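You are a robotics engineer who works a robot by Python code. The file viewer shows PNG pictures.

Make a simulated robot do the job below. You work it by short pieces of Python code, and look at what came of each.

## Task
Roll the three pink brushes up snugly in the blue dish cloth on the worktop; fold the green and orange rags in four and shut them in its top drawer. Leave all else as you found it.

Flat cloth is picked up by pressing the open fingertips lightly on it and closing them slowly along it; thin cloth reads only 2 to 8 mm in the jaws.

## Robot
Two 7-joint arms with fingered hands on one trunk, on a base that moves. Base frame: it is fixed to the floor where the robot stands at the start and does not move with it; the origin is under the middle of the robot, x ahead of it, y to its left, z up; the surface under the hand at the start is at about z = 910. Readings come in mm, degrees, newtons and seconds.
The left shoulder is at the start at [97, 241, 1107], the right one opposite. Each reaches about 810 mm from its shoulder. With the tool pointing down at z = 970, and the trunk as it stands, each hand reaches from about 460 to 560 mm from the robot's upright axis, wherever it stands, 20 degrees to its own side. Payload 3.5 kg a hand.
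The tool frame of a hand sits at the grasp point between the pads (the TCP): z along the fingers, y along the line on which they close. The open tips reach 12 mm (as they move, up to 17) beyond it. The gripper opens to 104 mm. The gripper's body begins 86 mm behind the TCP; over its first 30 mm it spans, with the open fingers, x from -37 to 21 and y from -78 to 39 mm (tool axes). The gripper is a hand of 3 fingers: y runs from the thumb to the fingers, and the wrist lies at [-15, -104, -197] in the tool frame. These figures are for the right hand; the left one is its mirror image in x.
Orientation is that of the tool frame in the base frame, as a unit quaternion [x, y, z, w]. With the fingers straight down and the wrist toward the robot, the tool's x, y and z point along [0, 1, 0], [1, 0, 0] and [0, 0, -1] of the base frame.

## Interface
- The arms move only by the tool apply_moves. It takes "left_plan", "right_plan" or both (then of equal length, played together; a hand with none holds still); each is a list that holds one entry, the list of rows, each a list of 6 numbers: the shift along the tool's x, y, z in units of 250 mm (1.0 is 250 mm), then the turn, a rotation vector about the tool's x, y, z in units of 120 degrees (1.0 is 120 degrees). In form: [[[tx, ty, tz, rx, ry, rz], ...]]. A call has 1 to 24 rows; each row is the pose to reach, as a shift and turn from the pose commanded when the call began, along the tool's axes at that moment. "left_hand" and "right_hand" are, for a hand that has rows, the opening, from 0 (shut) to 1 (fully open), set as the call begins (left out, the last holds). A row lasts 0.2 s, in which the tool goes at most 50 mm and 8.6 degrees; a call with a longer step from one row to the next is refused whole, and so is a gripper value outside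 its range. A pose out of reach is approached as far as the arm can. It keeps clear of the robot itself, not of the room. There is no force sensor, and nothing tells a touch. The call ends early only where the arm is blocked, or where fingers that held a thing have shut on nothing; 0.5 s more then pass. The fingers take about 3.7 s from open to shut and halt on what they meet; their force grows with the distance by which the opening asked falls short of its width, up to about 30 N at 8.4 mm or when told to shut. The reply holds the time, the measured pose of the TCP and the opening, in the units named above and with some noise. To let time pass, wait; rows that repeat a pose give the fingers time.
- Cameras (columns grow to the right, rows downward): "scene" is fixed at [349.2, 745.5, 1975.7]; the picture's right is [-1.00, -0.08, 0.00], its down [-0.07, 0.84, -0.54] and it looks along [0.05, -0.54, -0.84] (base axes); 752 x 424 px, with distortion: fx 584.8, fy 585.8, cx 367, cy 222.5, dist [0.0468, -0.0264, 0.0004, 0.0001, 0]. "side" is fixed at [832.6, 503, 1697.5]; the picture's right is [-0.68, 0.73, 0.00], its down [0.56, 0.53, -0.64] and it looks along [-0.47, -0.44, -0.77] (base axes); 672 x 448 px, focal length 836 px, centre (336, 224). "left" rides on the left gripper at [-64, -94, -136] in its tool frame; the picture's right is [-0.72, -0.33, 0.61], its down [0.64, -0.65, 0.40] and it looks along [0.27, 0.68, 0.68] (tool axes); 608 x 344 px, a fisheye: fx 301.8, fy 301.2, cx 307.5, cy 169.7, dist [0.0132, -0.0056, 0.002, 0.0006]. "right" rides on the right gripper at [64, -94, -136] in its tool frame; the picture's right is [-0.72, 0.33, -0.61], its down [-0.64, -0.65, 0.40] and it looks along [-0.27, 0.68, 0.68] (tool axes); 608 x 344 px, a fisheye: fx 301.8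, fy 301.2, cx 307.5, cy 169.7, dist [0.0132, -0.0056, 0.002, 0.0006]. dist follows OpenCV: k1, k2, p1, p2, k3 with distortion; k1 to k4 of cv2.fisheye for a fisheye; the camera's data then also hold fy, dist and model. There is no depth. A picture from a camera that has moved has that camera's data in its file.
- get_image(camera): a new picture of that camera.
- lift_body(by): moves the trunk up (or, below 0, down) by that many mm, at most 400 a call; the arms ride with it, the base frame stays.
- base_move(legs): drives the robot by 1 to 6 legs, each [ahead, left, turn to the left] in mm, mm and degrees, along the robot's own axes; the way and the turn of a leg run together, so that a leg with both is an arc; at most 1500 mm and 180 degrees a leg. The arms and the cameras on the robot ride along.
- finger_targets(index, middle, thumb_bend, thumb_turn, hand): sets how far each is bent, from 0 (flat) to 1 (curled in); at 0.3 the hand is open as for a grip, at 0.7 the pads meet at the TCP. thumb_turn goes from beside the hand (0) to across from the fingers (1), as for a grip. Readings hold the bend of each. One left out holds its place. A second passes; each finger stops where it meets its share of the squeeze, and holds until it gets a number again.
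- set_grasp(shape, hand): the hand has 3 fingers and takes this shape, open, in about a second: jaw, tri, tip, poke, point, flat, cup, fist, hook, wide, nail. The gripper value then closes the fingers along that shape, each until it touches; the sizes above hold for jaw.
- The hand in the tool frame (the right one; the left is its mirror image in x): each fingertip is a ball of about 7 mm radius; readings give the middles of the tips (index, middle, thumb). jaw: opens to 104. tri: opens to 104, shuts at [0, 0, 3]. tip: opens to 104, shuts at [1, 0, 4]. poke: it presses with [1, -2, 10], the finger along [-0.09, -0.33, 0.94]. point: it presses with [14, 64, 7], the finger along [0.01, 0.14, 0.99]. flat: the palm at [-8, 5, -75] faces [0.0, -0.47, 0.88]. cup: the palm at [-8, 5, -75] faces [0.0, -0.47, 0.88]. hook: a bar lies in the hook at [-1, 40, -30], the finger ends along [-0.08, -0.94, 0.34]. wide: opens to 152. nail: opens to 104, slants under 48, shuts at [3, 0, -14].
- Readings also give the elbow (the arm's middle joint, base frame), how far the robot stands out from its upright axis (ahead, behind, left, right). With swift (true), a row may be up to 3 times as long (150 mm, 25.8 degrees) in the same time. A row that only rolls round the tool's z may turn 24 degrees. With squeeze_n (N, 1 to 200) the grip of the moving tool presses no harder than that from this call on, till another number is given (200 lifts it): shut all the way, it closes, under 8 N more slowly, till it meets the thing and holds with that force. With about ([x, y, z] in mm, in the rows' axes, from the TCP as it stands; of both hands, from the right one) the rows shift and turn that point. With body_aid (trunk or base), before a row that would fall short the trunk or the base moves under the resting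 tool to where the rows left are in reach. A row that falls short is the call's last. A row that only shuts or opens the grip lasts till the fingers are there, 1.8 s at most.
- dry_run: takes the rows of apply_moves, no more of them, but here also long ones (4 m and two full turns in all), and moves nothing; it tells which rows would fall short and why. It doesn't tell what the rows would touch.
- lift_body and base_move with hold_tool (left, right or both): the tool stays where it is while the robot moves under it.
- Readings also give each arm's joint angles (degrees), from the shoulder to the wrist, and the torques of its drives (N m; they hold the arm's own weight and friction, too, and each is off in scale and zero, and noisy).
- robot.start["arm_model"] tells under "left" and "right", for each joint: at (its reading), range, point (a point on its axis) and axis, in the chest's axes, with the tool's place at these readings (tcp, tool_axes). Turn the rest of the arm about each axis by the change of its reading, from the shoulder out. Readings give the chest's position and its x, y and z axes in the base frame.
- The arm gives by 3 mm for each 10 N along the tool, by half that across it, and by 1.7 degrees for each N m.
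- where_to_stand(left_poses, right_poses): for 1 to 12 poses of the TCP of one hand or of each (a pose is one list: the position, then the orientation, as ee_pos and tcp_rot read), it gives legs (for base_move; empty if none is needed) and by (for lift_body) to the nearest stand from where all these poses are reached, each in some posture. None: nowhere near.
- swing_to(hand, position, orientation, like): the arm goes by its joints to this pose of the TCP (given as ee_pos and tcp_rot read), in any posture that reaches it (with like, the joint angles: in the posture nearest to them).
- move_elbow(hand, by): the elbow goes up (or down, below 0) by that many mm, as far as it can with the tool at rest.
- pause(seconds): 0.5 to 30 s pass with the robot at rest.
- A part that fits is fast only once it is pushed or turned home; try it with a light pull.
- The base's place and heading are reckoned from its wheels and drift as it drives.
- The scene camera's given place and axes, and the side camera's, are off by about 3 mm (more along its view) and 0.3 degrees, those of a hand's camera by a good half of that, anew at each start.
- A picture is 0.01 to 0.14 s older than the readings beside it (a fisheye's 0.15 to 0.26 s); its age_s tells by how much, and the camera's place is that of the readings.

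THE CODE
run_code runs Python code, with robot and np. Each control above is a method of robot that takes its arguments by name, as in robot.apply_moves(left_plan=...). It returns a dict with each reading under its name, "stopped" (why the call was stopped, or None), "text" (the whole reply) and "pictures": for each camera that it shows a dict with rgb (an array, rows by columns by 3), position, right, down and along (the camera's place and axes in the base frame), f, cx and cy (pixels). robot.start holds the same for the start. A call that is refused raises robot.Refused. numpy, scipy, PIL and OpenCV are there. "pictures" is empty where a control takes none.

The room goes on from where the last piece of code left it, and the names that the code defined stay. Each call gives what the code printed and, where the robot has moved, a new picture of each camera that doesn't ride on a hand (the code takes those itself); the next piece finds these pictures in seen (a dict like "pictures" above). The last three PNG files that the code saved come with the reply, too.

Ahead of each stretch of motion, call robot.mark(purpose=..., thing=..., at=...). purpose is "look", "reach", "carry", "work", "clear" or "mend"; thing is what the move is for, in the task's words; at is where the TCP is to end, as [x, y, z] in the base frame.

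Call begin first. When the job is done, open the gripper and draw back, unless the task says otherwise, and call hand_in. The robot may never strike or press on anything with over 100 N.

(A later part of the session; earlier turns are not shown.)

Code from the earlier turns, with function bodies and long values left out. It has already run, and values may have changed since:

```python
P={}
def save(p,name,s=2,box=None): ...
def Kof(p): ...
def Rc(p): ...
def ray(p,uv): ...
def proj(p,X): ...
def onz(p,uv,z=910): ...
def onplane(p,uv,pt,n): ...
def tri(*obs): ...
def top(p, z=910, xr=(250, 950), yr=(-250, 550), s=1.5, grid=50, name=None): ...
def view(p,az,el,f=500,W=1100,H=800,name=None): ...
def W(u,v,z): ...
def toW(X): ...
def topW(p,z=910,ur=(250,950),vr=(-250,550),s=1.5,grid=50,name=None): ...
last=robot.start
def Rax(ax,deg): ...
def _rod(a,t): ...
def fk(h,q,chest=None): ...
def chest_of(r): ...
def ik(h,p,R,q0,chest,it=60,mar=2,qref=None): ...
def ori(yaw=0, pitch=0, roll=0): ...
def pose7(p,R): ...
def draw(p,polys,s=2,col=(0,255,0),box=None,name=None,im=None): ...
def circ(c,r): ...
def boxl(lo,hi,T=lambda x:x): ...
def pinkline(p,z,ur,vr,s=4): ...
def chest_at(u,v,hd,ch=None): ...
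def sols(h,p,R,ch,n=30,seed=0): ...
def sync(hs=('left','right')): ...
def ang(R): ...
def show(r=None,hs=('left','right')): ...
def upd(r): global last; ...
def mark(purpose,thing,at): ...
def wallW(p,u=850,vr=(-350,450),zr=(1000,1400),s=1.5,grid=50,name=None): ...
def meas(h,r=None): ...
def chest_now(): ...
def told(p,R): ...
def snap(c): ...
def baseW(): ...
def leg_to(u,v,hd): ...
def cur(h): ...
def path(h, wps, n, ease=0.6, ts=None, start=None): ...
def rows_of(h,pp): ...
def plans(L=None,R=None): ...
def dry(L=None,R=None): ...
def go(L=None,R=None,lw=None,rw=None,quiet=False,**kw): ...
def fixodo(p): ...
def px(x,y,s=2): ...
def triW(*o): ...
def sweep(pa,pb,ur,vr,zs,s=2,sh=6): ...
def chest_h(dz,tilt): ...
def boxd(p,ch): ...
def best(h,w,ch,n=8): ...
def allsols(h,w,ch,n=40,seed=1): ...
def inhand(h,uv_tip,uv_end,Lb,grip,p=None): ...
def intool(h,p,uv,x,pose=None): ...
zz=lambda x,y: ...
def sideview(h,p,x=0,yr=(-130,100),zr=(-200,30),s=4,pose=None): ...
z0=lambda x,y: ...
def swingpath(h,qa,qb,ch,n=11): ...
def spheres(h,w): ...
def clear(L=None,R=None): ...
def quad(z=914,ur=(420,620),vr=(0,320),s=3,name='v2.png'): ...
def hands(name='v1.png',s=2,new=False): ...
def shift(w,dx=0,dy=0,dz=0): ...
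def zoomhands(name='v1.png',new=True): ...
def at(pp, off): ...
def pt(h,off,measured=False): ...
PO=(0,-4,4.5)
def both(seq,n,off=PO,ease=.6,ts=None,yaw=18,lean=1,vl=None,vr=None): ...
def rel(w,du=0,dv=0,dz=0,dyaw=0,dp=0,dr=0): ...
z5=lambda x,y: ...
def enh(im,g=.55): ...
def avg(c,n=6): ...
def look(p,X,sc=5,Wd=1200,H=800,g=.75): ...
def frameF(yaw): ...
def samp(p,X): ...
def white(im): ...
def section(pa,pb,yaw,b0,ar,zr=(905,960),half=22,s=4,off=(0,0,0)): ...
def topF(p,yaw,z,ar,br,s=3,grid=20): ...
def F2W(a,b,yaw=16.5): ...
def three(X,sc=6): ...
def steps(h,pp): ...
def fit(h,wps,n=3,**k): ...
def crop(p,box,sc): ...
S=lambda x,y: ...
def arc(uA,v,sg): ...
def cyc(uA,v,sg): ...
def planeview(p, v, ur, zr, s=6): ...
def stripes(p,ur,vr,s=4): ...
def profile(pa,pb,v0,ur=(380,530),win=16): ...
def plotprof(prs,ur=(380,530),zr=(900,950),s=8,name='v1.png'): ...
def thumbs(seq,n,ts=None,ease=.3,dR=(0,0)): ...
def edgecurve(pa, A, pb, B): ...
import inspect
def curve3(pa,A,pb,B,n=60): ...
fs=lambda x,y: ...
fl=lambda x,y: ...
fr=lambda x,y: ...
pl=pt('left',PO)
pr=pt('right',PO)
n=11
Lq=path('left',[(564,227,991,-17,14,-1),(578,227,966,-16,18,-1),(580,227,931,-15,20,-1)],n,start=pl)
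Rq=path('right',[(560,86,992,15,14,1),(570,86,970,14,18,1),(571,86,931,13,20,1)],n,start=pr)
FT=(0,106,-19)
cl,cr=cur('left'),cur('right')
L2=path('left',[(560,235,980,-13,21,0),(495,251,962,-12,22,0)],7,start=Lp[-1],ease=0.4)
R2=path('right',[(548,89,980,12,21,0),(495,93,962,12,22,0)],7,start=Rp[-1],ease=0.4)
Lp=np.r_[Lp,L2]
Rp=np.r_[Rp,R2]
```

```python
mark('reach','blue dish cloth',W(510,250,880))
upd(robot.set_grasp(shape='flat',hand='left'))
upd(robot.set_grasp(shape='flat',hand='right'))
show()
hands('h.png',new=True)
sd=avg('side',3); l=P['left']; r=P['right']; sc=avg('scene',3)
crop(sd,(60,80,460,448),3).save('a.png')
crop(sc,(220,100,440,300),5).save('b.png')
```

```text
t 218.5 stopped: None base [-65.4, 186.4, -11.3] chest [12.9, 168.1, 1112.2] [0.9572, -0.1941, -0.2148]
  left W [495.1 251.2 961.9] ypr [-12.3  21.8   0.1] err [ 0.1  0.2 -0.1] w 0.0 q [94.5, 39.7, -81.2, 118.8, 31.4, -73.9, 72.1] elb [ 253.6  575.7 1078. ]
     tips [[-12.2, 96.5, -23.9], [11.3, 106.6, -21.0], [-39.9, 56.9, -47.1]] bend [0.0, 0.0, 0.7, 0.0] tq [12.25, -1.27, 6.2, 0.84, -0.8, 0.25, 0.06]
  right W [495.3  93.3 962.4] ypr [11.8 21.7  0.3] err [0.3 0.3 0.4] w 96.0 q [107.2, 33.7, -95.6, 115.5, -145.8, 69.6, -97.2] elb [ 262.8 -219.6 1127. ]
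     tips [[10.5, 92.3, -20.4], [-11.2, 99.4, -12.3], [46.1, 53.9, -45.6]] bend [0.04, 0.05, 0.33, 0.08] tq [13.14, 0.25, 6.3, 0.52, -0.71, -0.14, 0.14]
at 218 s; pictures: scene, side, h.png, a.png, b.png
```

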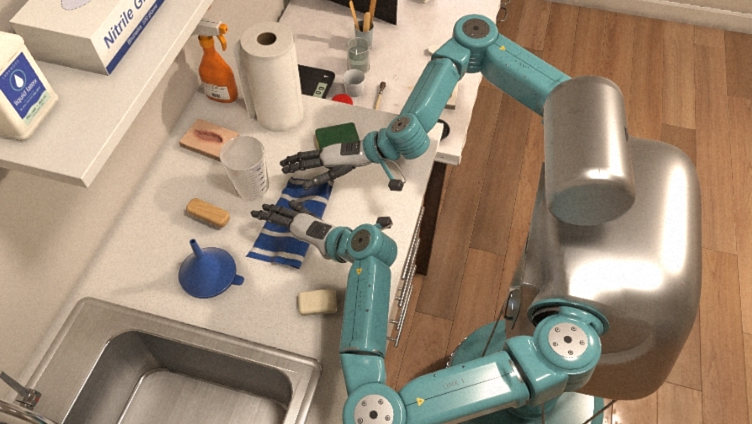

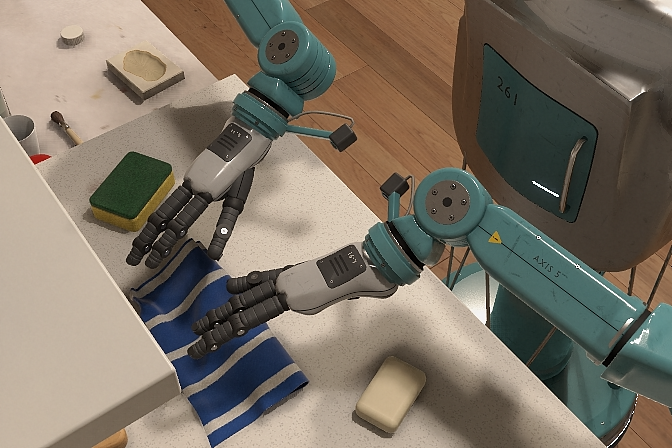

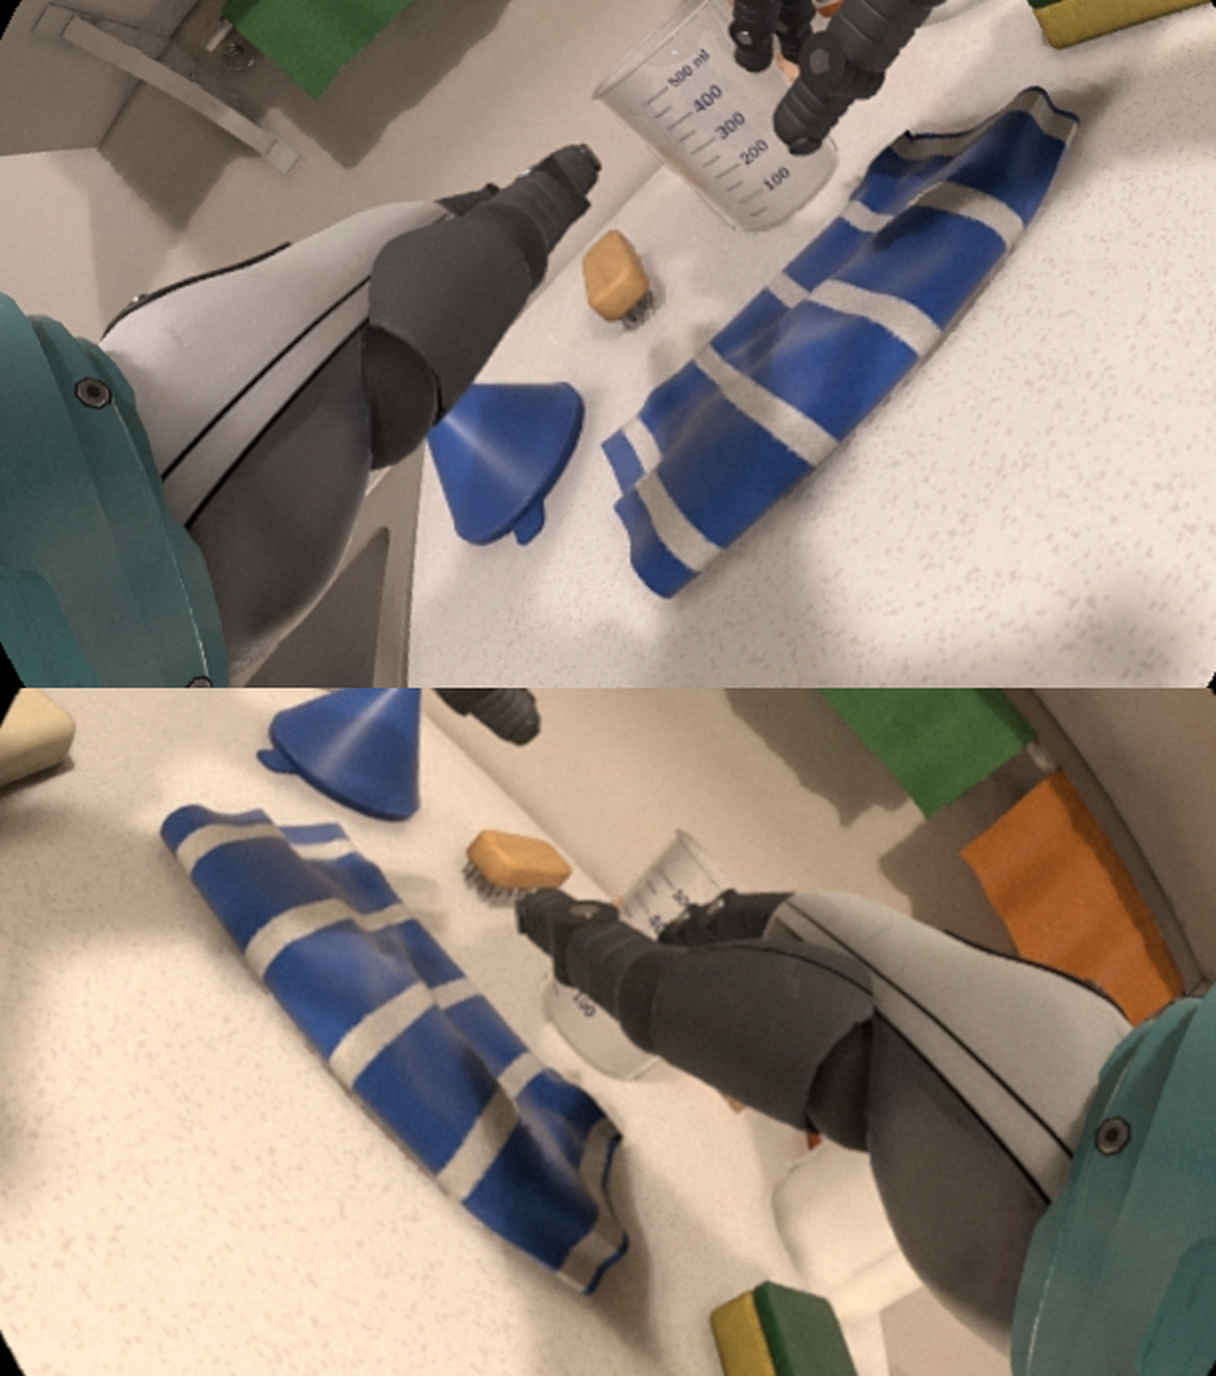

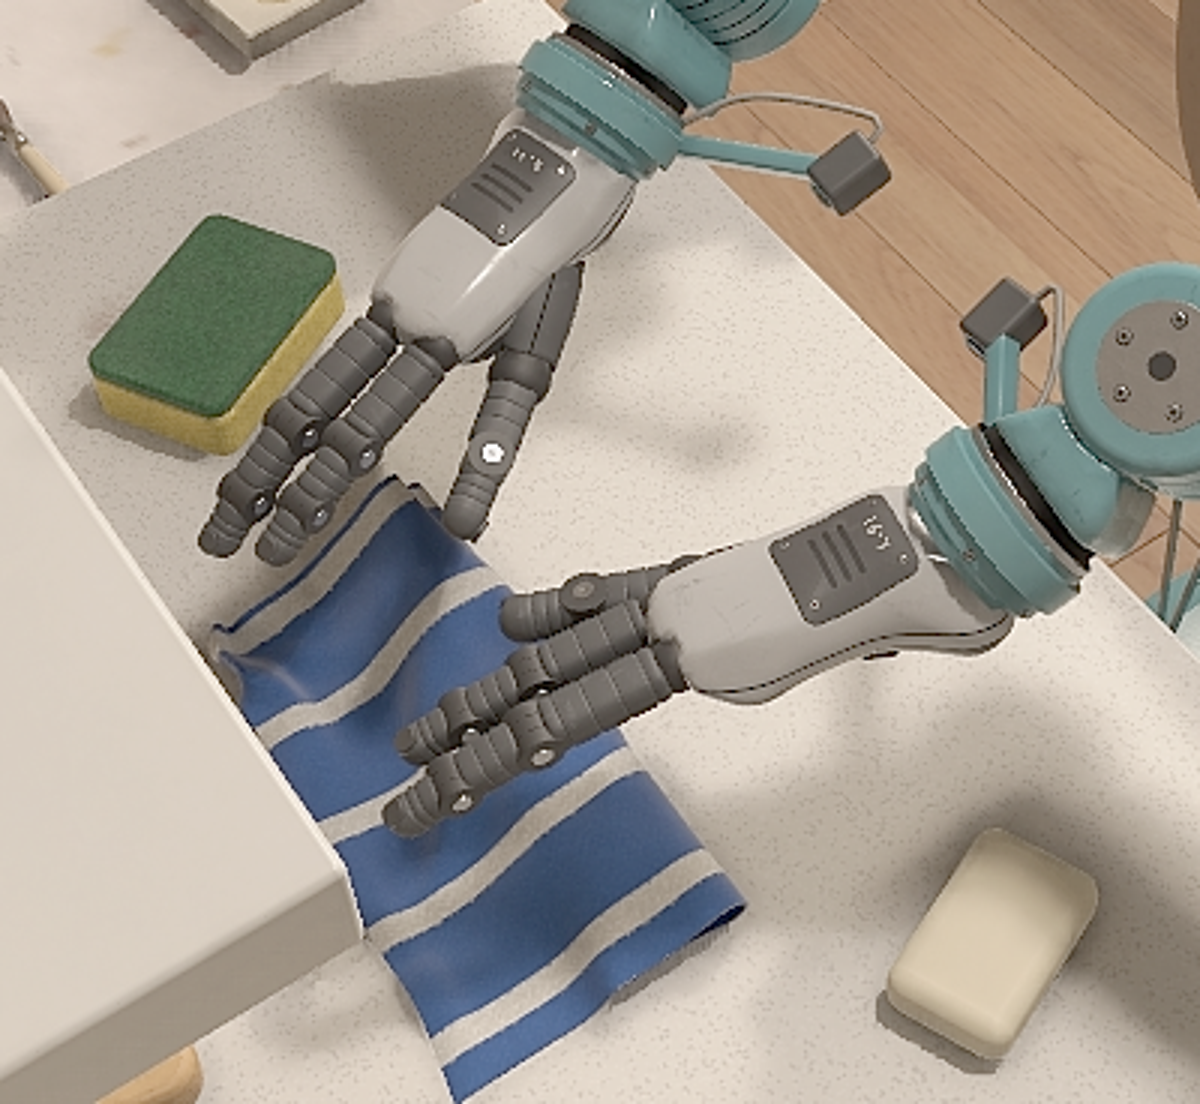

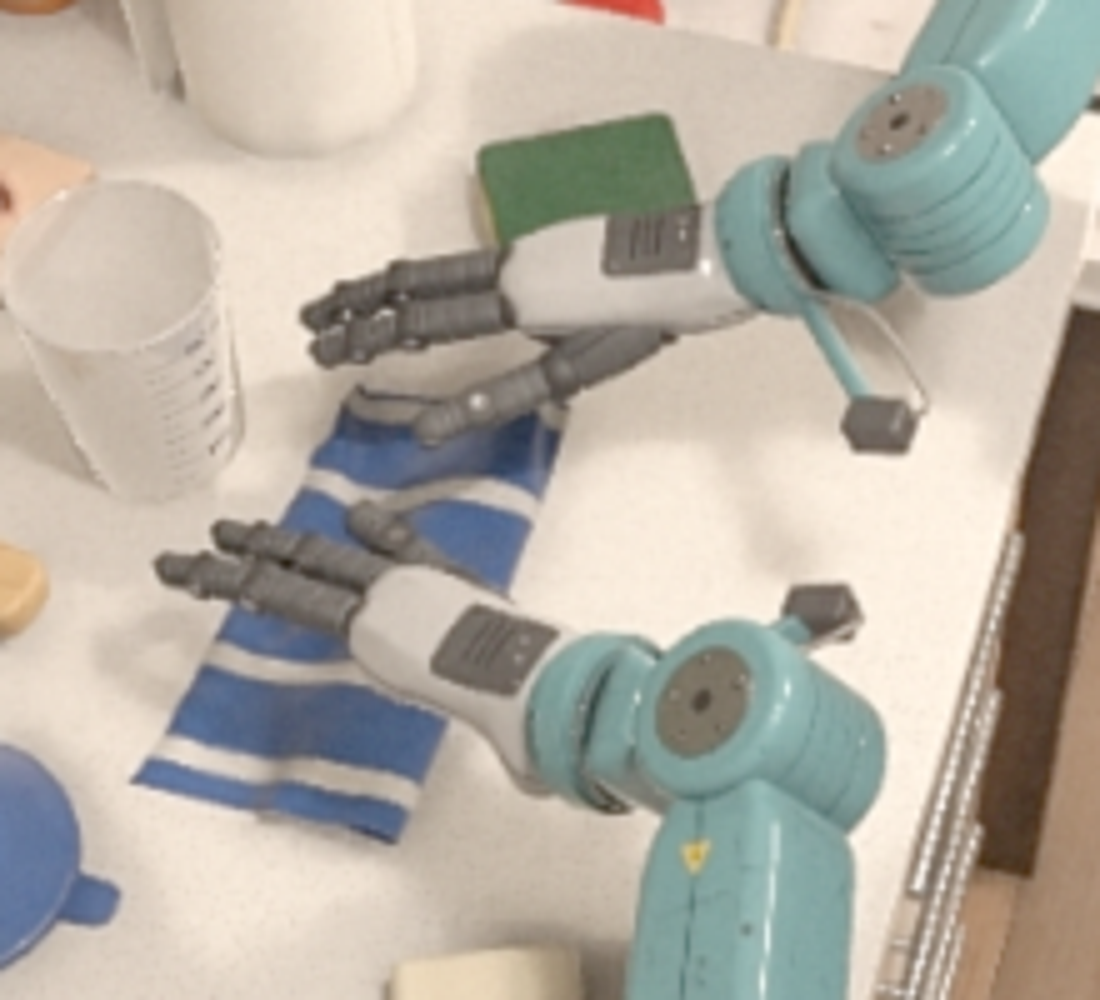

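```python
rr=robot.get_image(camera='side'); print({k:rr[k] for k in rr if 'fingertips' in k or 'bend' in k or 'width' in k})
sd=avg('side',6); sc=avg('scene',6)
crop(sd,(170,250,330,380),8).save('a.png')
crop(sc,(240,185,340,260),12).save('b.png')
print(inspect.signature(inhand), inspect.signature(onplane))
```

```text
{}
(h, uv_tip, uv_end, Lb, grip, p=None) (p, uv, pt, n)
at 218 s; pictures: a.png, b.png
```

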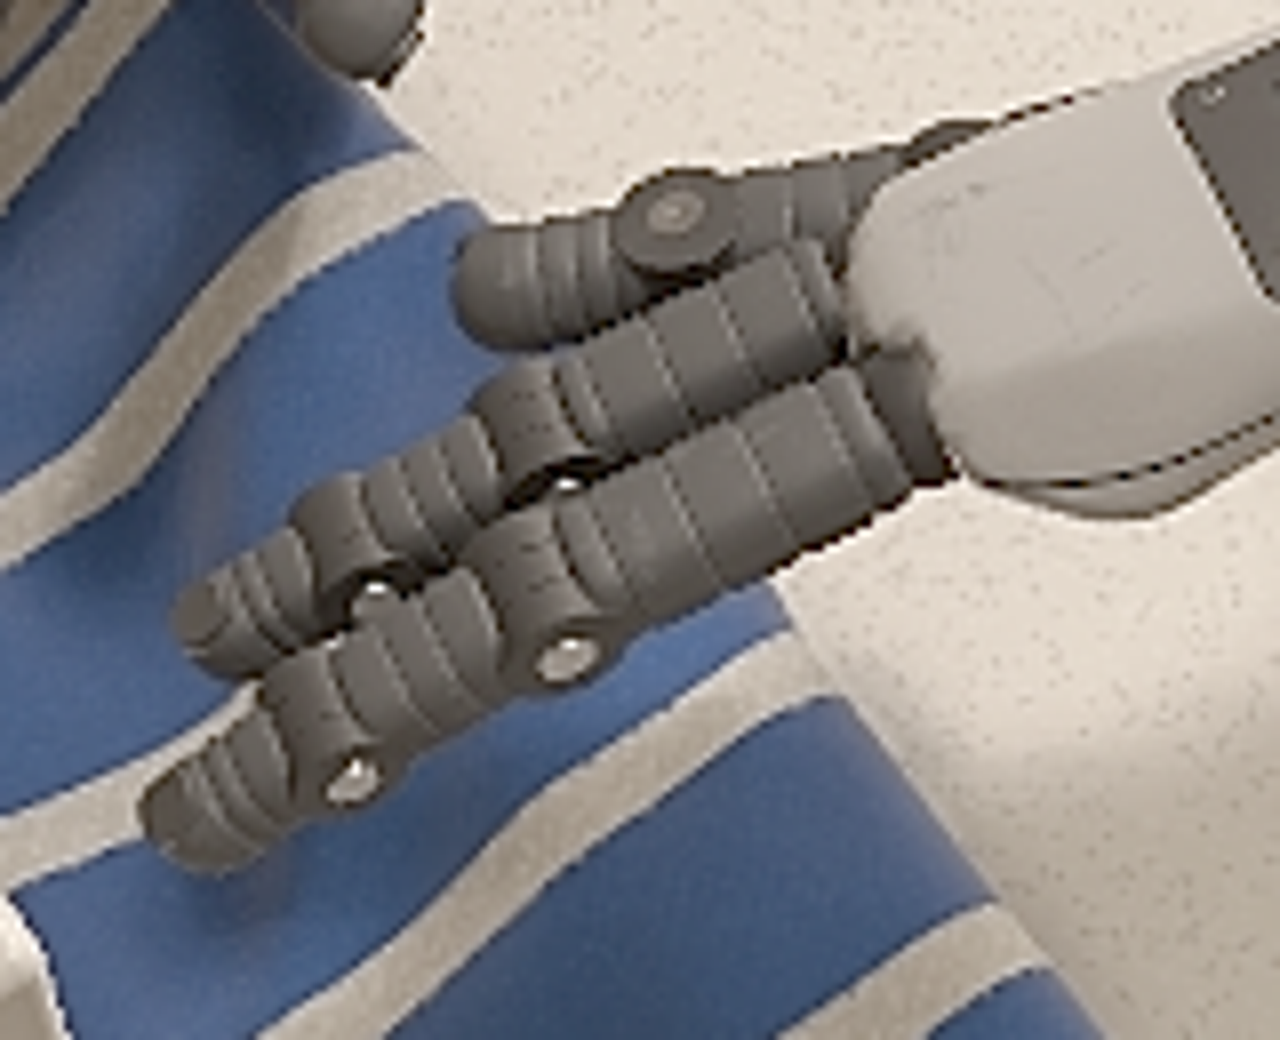

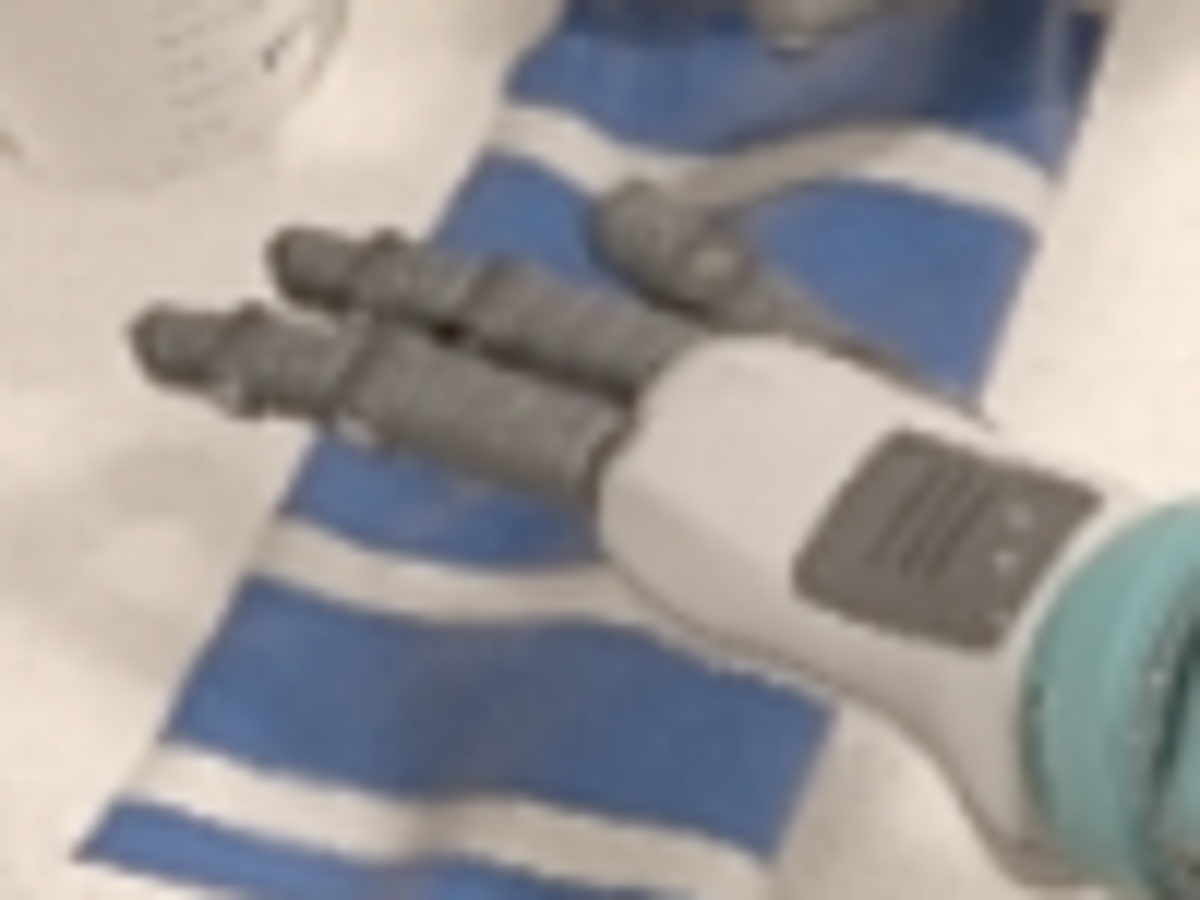

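```python
fs=lambda x,y:(170+x/8-0.5,250+y/8-0.5); fc=lambda x,y:(240+x/12-0.5,185+y/12-0.5)
m=meas('left'); print(m)
def totool(h,Xw):
    m=np.array(meas(h)); return ori(*m[3:]).T@(W(*Xw)-W(*m[:3]))
Rm=ori(*m[3:]); p0_=W(*m[:3])
for nm,a,b,x in [('MCP',(890,430),(595,462),11),('PIP',(540,600),(362,385),11),('DIP',(328,728),(245,357),11),('tip',(205,812),(175,345),11.3),('PIPpin',(565,658),(355,428),21),('DIPpin',(352,780),(232,395),20),('itip',(232,622),(312,265),-12),('thumbtip',(515,288),(640,228),-40)]:
    X,e=triW((sd,fs(*a)),(sc,fc(*b)))
    Y=toW(onplane(sd,fs(*a),p0_+Rm@np.array([x,0,0]),Rm[:,0]))
    print(nm,np.round(totool('left',X),1),e,np.round(totool('left',Y),1))
```

```text
(array([533.4, 154. , 961.9]), array([[ 0.4,  0.9,  0.3],
       [ 0.9, -0.4, -0.1],
       [ 0. ,  0.4, -0.9]]))
Traceback (most recent call last):
  File "code132", line 5, in <module>
    Rm=ori(*m[3:]); p0_=W(*m[:3])
                        ~^^^^^^^^
TypeError: W() missing 1 required positional argument: 'z'
at 218 s; pictures: none, as the robot has not moved
```

```python
def totool(h,Xw):
    p_,R_=meas(h); return R_.T@(W(*Xw)-p_)
p0_,Rm=meas('left')
for nm,a,b,x in [('MCP',(890,430),(595,462),11),('PIP',(540,600),(362,385),11),('DIP',(328,728),(245,357),11),('tip',(205,812),(175,345),11.3),('PIPpin',(565,658),(355,428),21),('DIPpin',(352,780),(232,395),20),('itip',(232,622),(312,265),-12),('thumbtip',(515,288),(640,228),-40)]:
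    X,e=triW((sd,fs(*a)),(sc,fc(*b)))
    Y=toW(onplane(sd,fs(*a),p0_+Rm@np.array([x,0,0]),Rm[:,0]))
    print(nm,np.round(totool('left',X),1),e,np.round(totool('left',Y),1))
```

```text
MCP [ 14.2  39.9 -79.9] [1.1, 1.1] [ 11.   35.9 -73.9]
PIP [ 15.1  78.  -56.1] [0.9, 0.9] [ 11.   73.9 -49.3]
DIP [ 12.4  97.3 -33. ] [1.0, 1.0] [ 11.   95.4 -29.6]
tip [ 11.3 108.8 -18.5] [1.1, 1.1] [ 11.3 107.7 -16.7]
PIPpin [ 19.7  75.1 -51. ] [1.1, 1.1] [ 21.   75.  -51.1]
DIPpin [ 17.9  95.5 -30.2] [1.0, 1.0] [ 20.   96.  -31.4]
itip [-12.5  98.6 -22.6] [1.1, 1.1] [-12.   97.8 -21.5]
thumbtip [-41.   57.6 -45. ] [1.1, 1.1] [-40.   57.2 -44.7]
at 218 s; pictures: none, as the robot has not moved
```

```python
l=avg('left',3); r=avg('right',3)
crop(sd,(90,130,290,290),6).save('a.png')
crop(r,(240,70,480,270),5).save('b.png')
crop(l,(130,50,330,250),6).save('c.png')
```

```text
at 218 s; pictures: a.png, b.png, c.png
```

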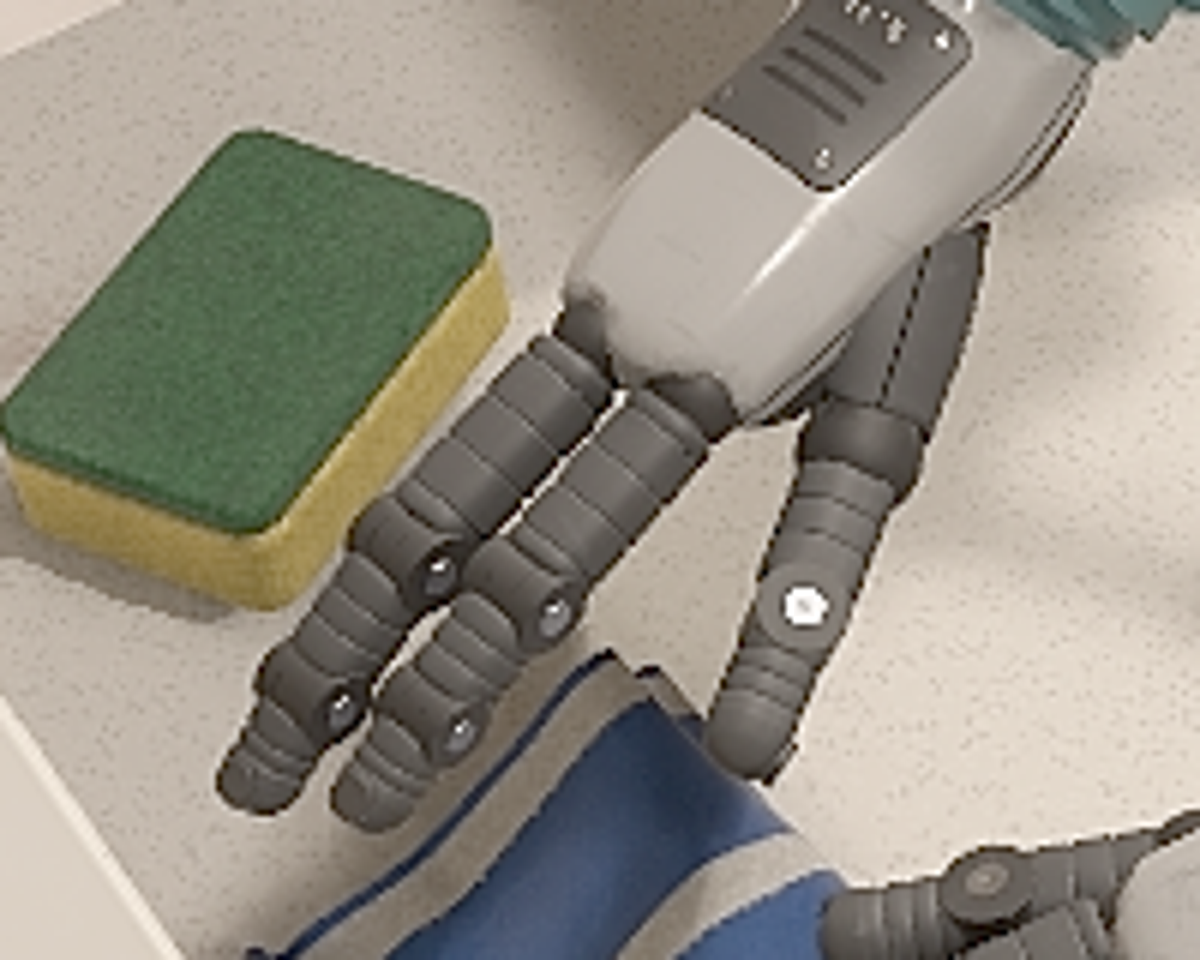

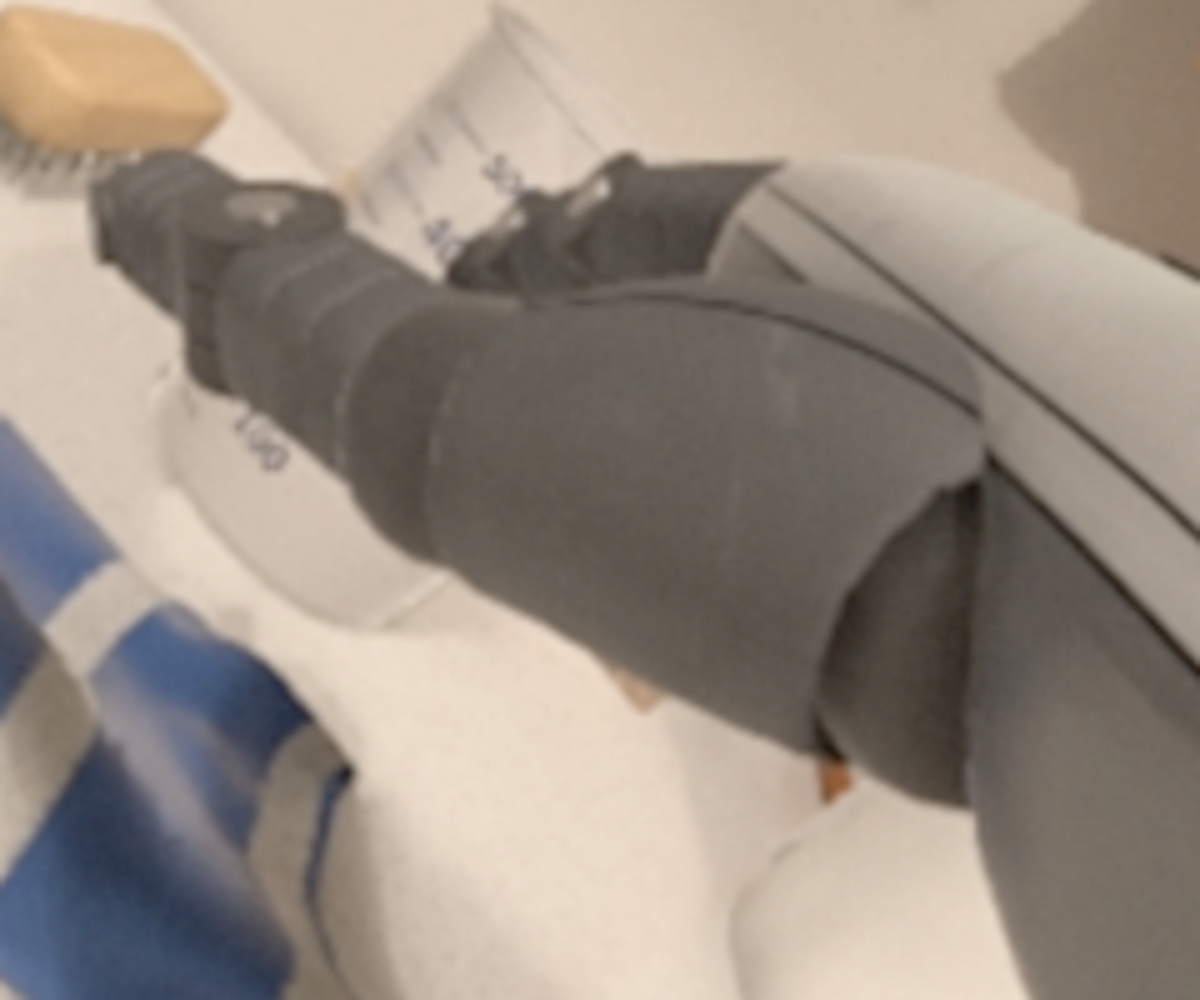

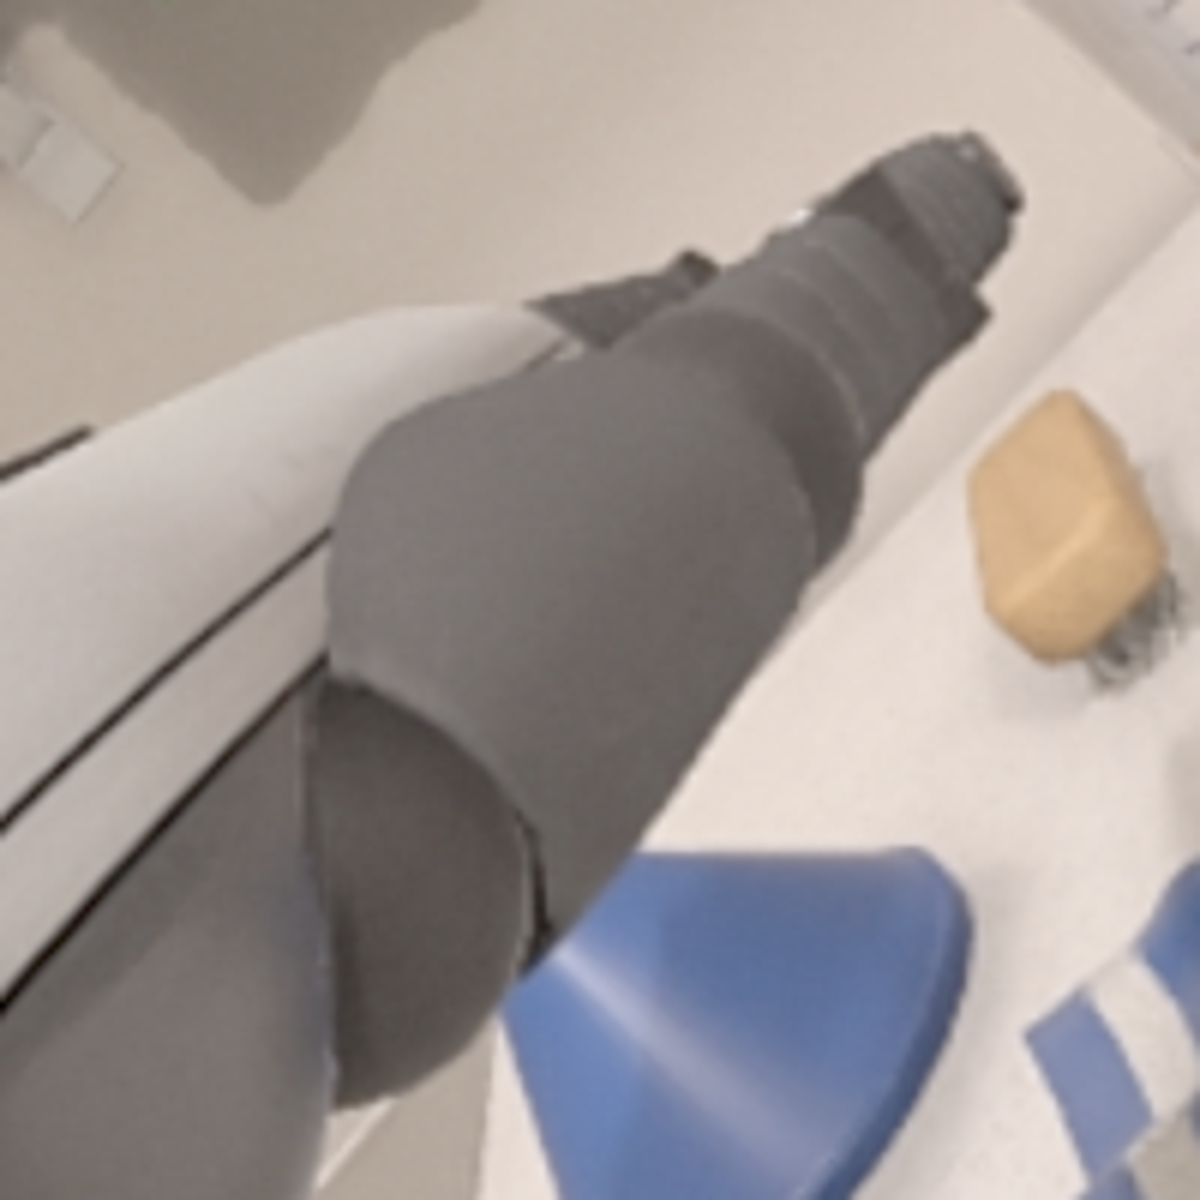

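```python
fa=lambda x,y:(90+x/6-0.5,130+y/6-0.5); fb=lambda x,y:(240+x/5-0.5,70+y/5-0.5); fl=lambda x,y:(130+x/6-0.5,50+y/6-0.5)
nrm=np.array([0,-0.47,0.883]); tg=np.array([0,0.883,0.47]); pal=np.array([-8,5,-75])
def pr_(nm,h,X,e):
    t=totool(h,X); print(nm,np.round(t,1),e,'below palm plane %.1f along %.1f'%((t-pal)@nrm,(t-pal)@tg))
for nm,a,b in [('MCP',(860,447),(470,430)),('IP',(797,612),(270,295)),('tip',(748,735),(155,215)),('IPpin',(805,605),(255,205))]:
    pr_(nm,'right',*triW((sd,fa(*a)),(r,fb(*b))))
for nm,a,b in [('IPpin',(675,213),(800,213)),('tip',(515,288),(950,205))]:
    pr_(nm,'left',*triW((sd,fs(*a)),(l,fl(*b))))
# lower silhouette of left thumb: intersect rays with the vertical plane through the thumb axis
p_,R_=meas('left')
for q,x in [((1000,262),-40),((988,318),-40),((930,378),-38),((862,468),-35),((845,545),-33),((800,600),-30),((700,760),-24),((560,945),-17),((490,1020),-14),((400,1095),-10)]:
    o=np.array(l['position']); d_=R_.T@np.ravel(ray(l,fl(*q))[-1] if isinstance(ray(l,fl(*q)),tuple) else ray(l,fl(*q))); o=R_.T@(o-p_)
    t=(x-o[0])/d_[0]; X=o+t*d_
    print(q,np.round(X,1),'below %.1f along %.1f'%((X-pal)@nrm,(X-pal)@tg))
```

```text
MCP [ 24.8  -2.4 -62.4] [2.5, 2.5] below palm plane 14.6 along -0.6
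IP [ 38.4  19.2 -41.1] [4.2, 4.2] below palm plane 23.2 along 28.4
tip [ 49.1  35.3 -25.9] [6.2, 6.2] below palm plane 29.1 along 49.8
IPpin [ 44.4  22.6 -46.5] [5.7, 5.7] below palm plane 16.9 along 28.9
IPpin [-33.9  44.4 -64.6] [0.8, 0.8] below palm plane -9.3 along 39.6
tip [-40.5  58.3 -46.2] [1.4, 1.4] below palm plane 0.4 along 60.6
(1000, 262) [-40.   63.  -35.3] below 7.8 along 69.9
(988, 318) [-40.   34.  -50.4] below 8.1 along 37.2
(930, 378) [-38.   11.8 -64.7] below 5.8 along 10.9
(862, 468) [-35.   -5.3 -74.9] below 5.0 along -9.1
(845, 545) [-33.  -12.9 -76.9] below 6.7 along -16.7
(800, 600) [-30.  -16.3 -78.8] below 6.6 along -20.6
(700, 760) [-24.  -27.1 -83.8] below 7.3 along -32.4
(560, 945) [-17.  -36.9 -89.3] below 7.1 along -43.7
(490, 1020) [-14.  -40.4 -91.8] below 6.5 along -48.0
(400, 1095) [-10.  -43.1 -94.5] below 5.4 along -51.6
at 218 s; pictures: none, as the robot has not moved
```

```python
RPL=(-37,14.9,-61.8); RPR=(37,14.9,-61.8)
def railp(u,zl,zr,pl_=28,pr_=27,vl=229,vr=118):
    return at([(u,vl,zl,0,pl_,0)],RPL)[0], at([(u,vr,zr,6,pr_,0)],RPR)[0]
a0=railp(506,945,945); a1=railp(514,929,927); a2=railp(390,925,923)
Lp=path('left',[a0[0],a1[0]],10); Rp=path('right',[a0[1],a1[1]],10)
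print(a1)
t=dry(np.r_[Lp,np.linspace(a1[0],a2[0],8)[1:]],np.r_[Rp,np.linspace(a1[1],a2[1],8)[1:]])
for h,w in [('left',a1[0]),('left',a2[0]),('right',a1[1]),('right',a2[1])]:
    p_,R_=told(W(*w[:3]),ori(*w[3:]))
    print(h,ik(h,p_,R_,np.array(last[h+'_joint angles']),chest_now()))
topW(sc,925,(350,520),(270,420),s=4,name='a.png')
```

```text
(array([529.9, 266. , 867.4,   0. ,  28. ,   0. ]), array([532.6,  82.7, 865.2,   6. ,  27. ,   0. ]))
DRY: every row is in reach
left fingertips at the last pose, as now bent (base frame): [[522.0, 166.0, 930.0], [537.0, 187.0, 931.0], [473.0, 147.0, 932.0]]
right fingertips at the last pose, as now bent (base frame): [[494.0, 16.0, 921.0], [503.0, -7.0, 918.0], [452.0, 54.0, 927.0]]
Traceback (most recent call last):
  File "code136", line 9, in <module>
    p_,R_=told(W(*w[:3]),ori(*w[3:]))
    ^^^^^
ValueError: too many values to unpack (expected 2)
at 218 s; pictures: scene, side
```

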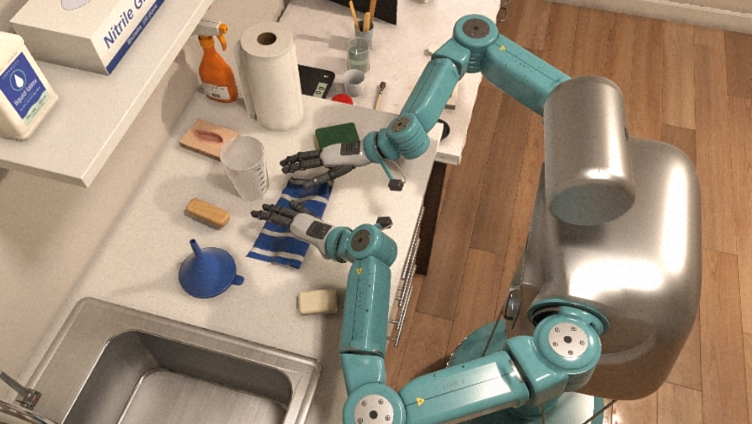

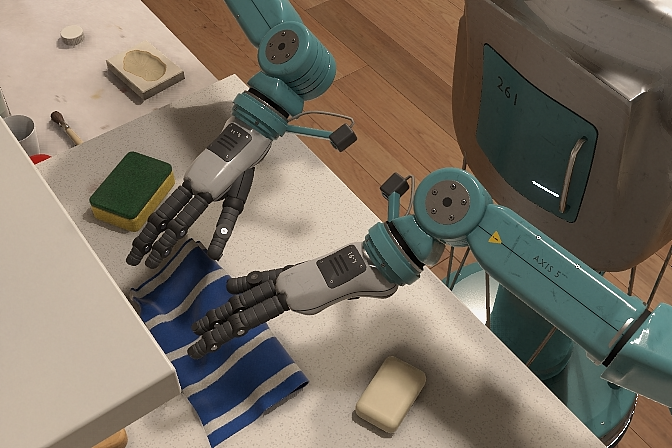

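```python
print([np.round(toW(onz(sd,q,935))) for q in [(393,357),(425,373),(390,421),(357,407)]])
for h,w in [('left',a1[0]),('right',a1[1])]:
    for nm,o in [('flange',(-12,-70,-152)),('wrist',(-15,-104,-197)),('cam',(64,-94,-136)),('itip',(12,96.5,-24)),('mtip',(-11,106.6,-21))]:
        o=np.array(o,float); o[0]*=(1 if h=='right' else -1); print(h,nm,shift(w,*o)[:3])
```

```text
[array([409., 321., 935.]), array([395., 356., 935.]), array([457., 376., 935.]), array([474., 345., 935.])]
left flange [396.7 278.  968.8]
left wrist [345.5 281.  992.6]
left cam [383.  202.  943.4]
left itip [603.8 254.  933.9]
left mtip [614.1 277.  936. ]
right flange [403.2  57.1 968.8]
right wrist [353.   48.8 993.5]
right cam [381.2 131.2 943.7]
right itip [606.  102.5 930.4]
right mtip [618.7  80.7 932.3]
at 218 s; pictures: none, as the robot has not moved
```

```python
a0=railp(504,955,955,28,28); a1=railp(512,933,931,28,28); a2=railp(390,925,923,28,28)
Lp=path('left',[a0[0],a1[0]],9); Rp=path('right',[a0[1],a1[1]],9)
t=dry(np.r_[Lp,np.linspace(a1[0],a2[0],8)[1:]],np.r_[Rp,np.linspace(a1[1],a2[1],8)[1:]])
assert 'every row' in t['text']
mark('reach','blue dish cloth',W(*a1[0][:3]))
go(L=Lp,R=Rp)
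hands('h.png',new=True)
sd=avg('side',3); l=P['left']; r=P['right']
crop(sd,(90,150,450,448),3).save('a.png')
```

```text
DRY: every row is in reach
left fingertips at the last pose, as now bent (base frame): [[522.0, 166.0, 930.0], [537.0, 187.0, 931.0], [473.0, 147.0, 932.0]]
right fingertips at the last pose, as now bent (base frame): [[494.0, 16.0, 922.0], [503.0, -7.0, 920.0], [452.0, 54.0, 927.0]]
t 220.8 stopped: None base [-65.4, 186.4, -11.3] chest [12.3, 168.1, 1112.9] [0.9574, -0.1942, -0.2138]
  left W [527.5 265.7 871.5] ypr [ 0.  27.8 -0. ] err [-0.4 -0.3  0.1] w 0.0 q [83.2, 34.4, -88.6, 110.1, 7.0, -76.6, 87.4] elb [ 255.2  551.6 1022. ]
     tips [[-12.2, 96.5, -23.9], [11.3, 106.6, -21.0], [-39.9, 56.9, -47.1]] bend [0.0, 0.0, 0.7, 0.0] tq [12.26, -0.64, 5.94, 2.09, -1.01, -0.08, 0.12]
  right W [531.6  82.7 869. ] ypr [ 6.  27.9  0.3] err [-0.1 -0.2 -0.4] w 96.0 q [115.3, 20.9, -128.8, 106.4, -164.2, 62.6, -60.7] elb [ 282.5 -162.9 1156. ]
     tips [[10.9, 95.9, -25.4], [-10.5, 106.9, -19.1], [38.5, 56.6, -46.8]] bend [0.0, 0.0, 0.7, 0.0] tq [13.73, 0.14, 5.4, -0.42, -0.67, 0.36, 0.09]
at 221 s; pictures: scene, side, h.png, a.png
```

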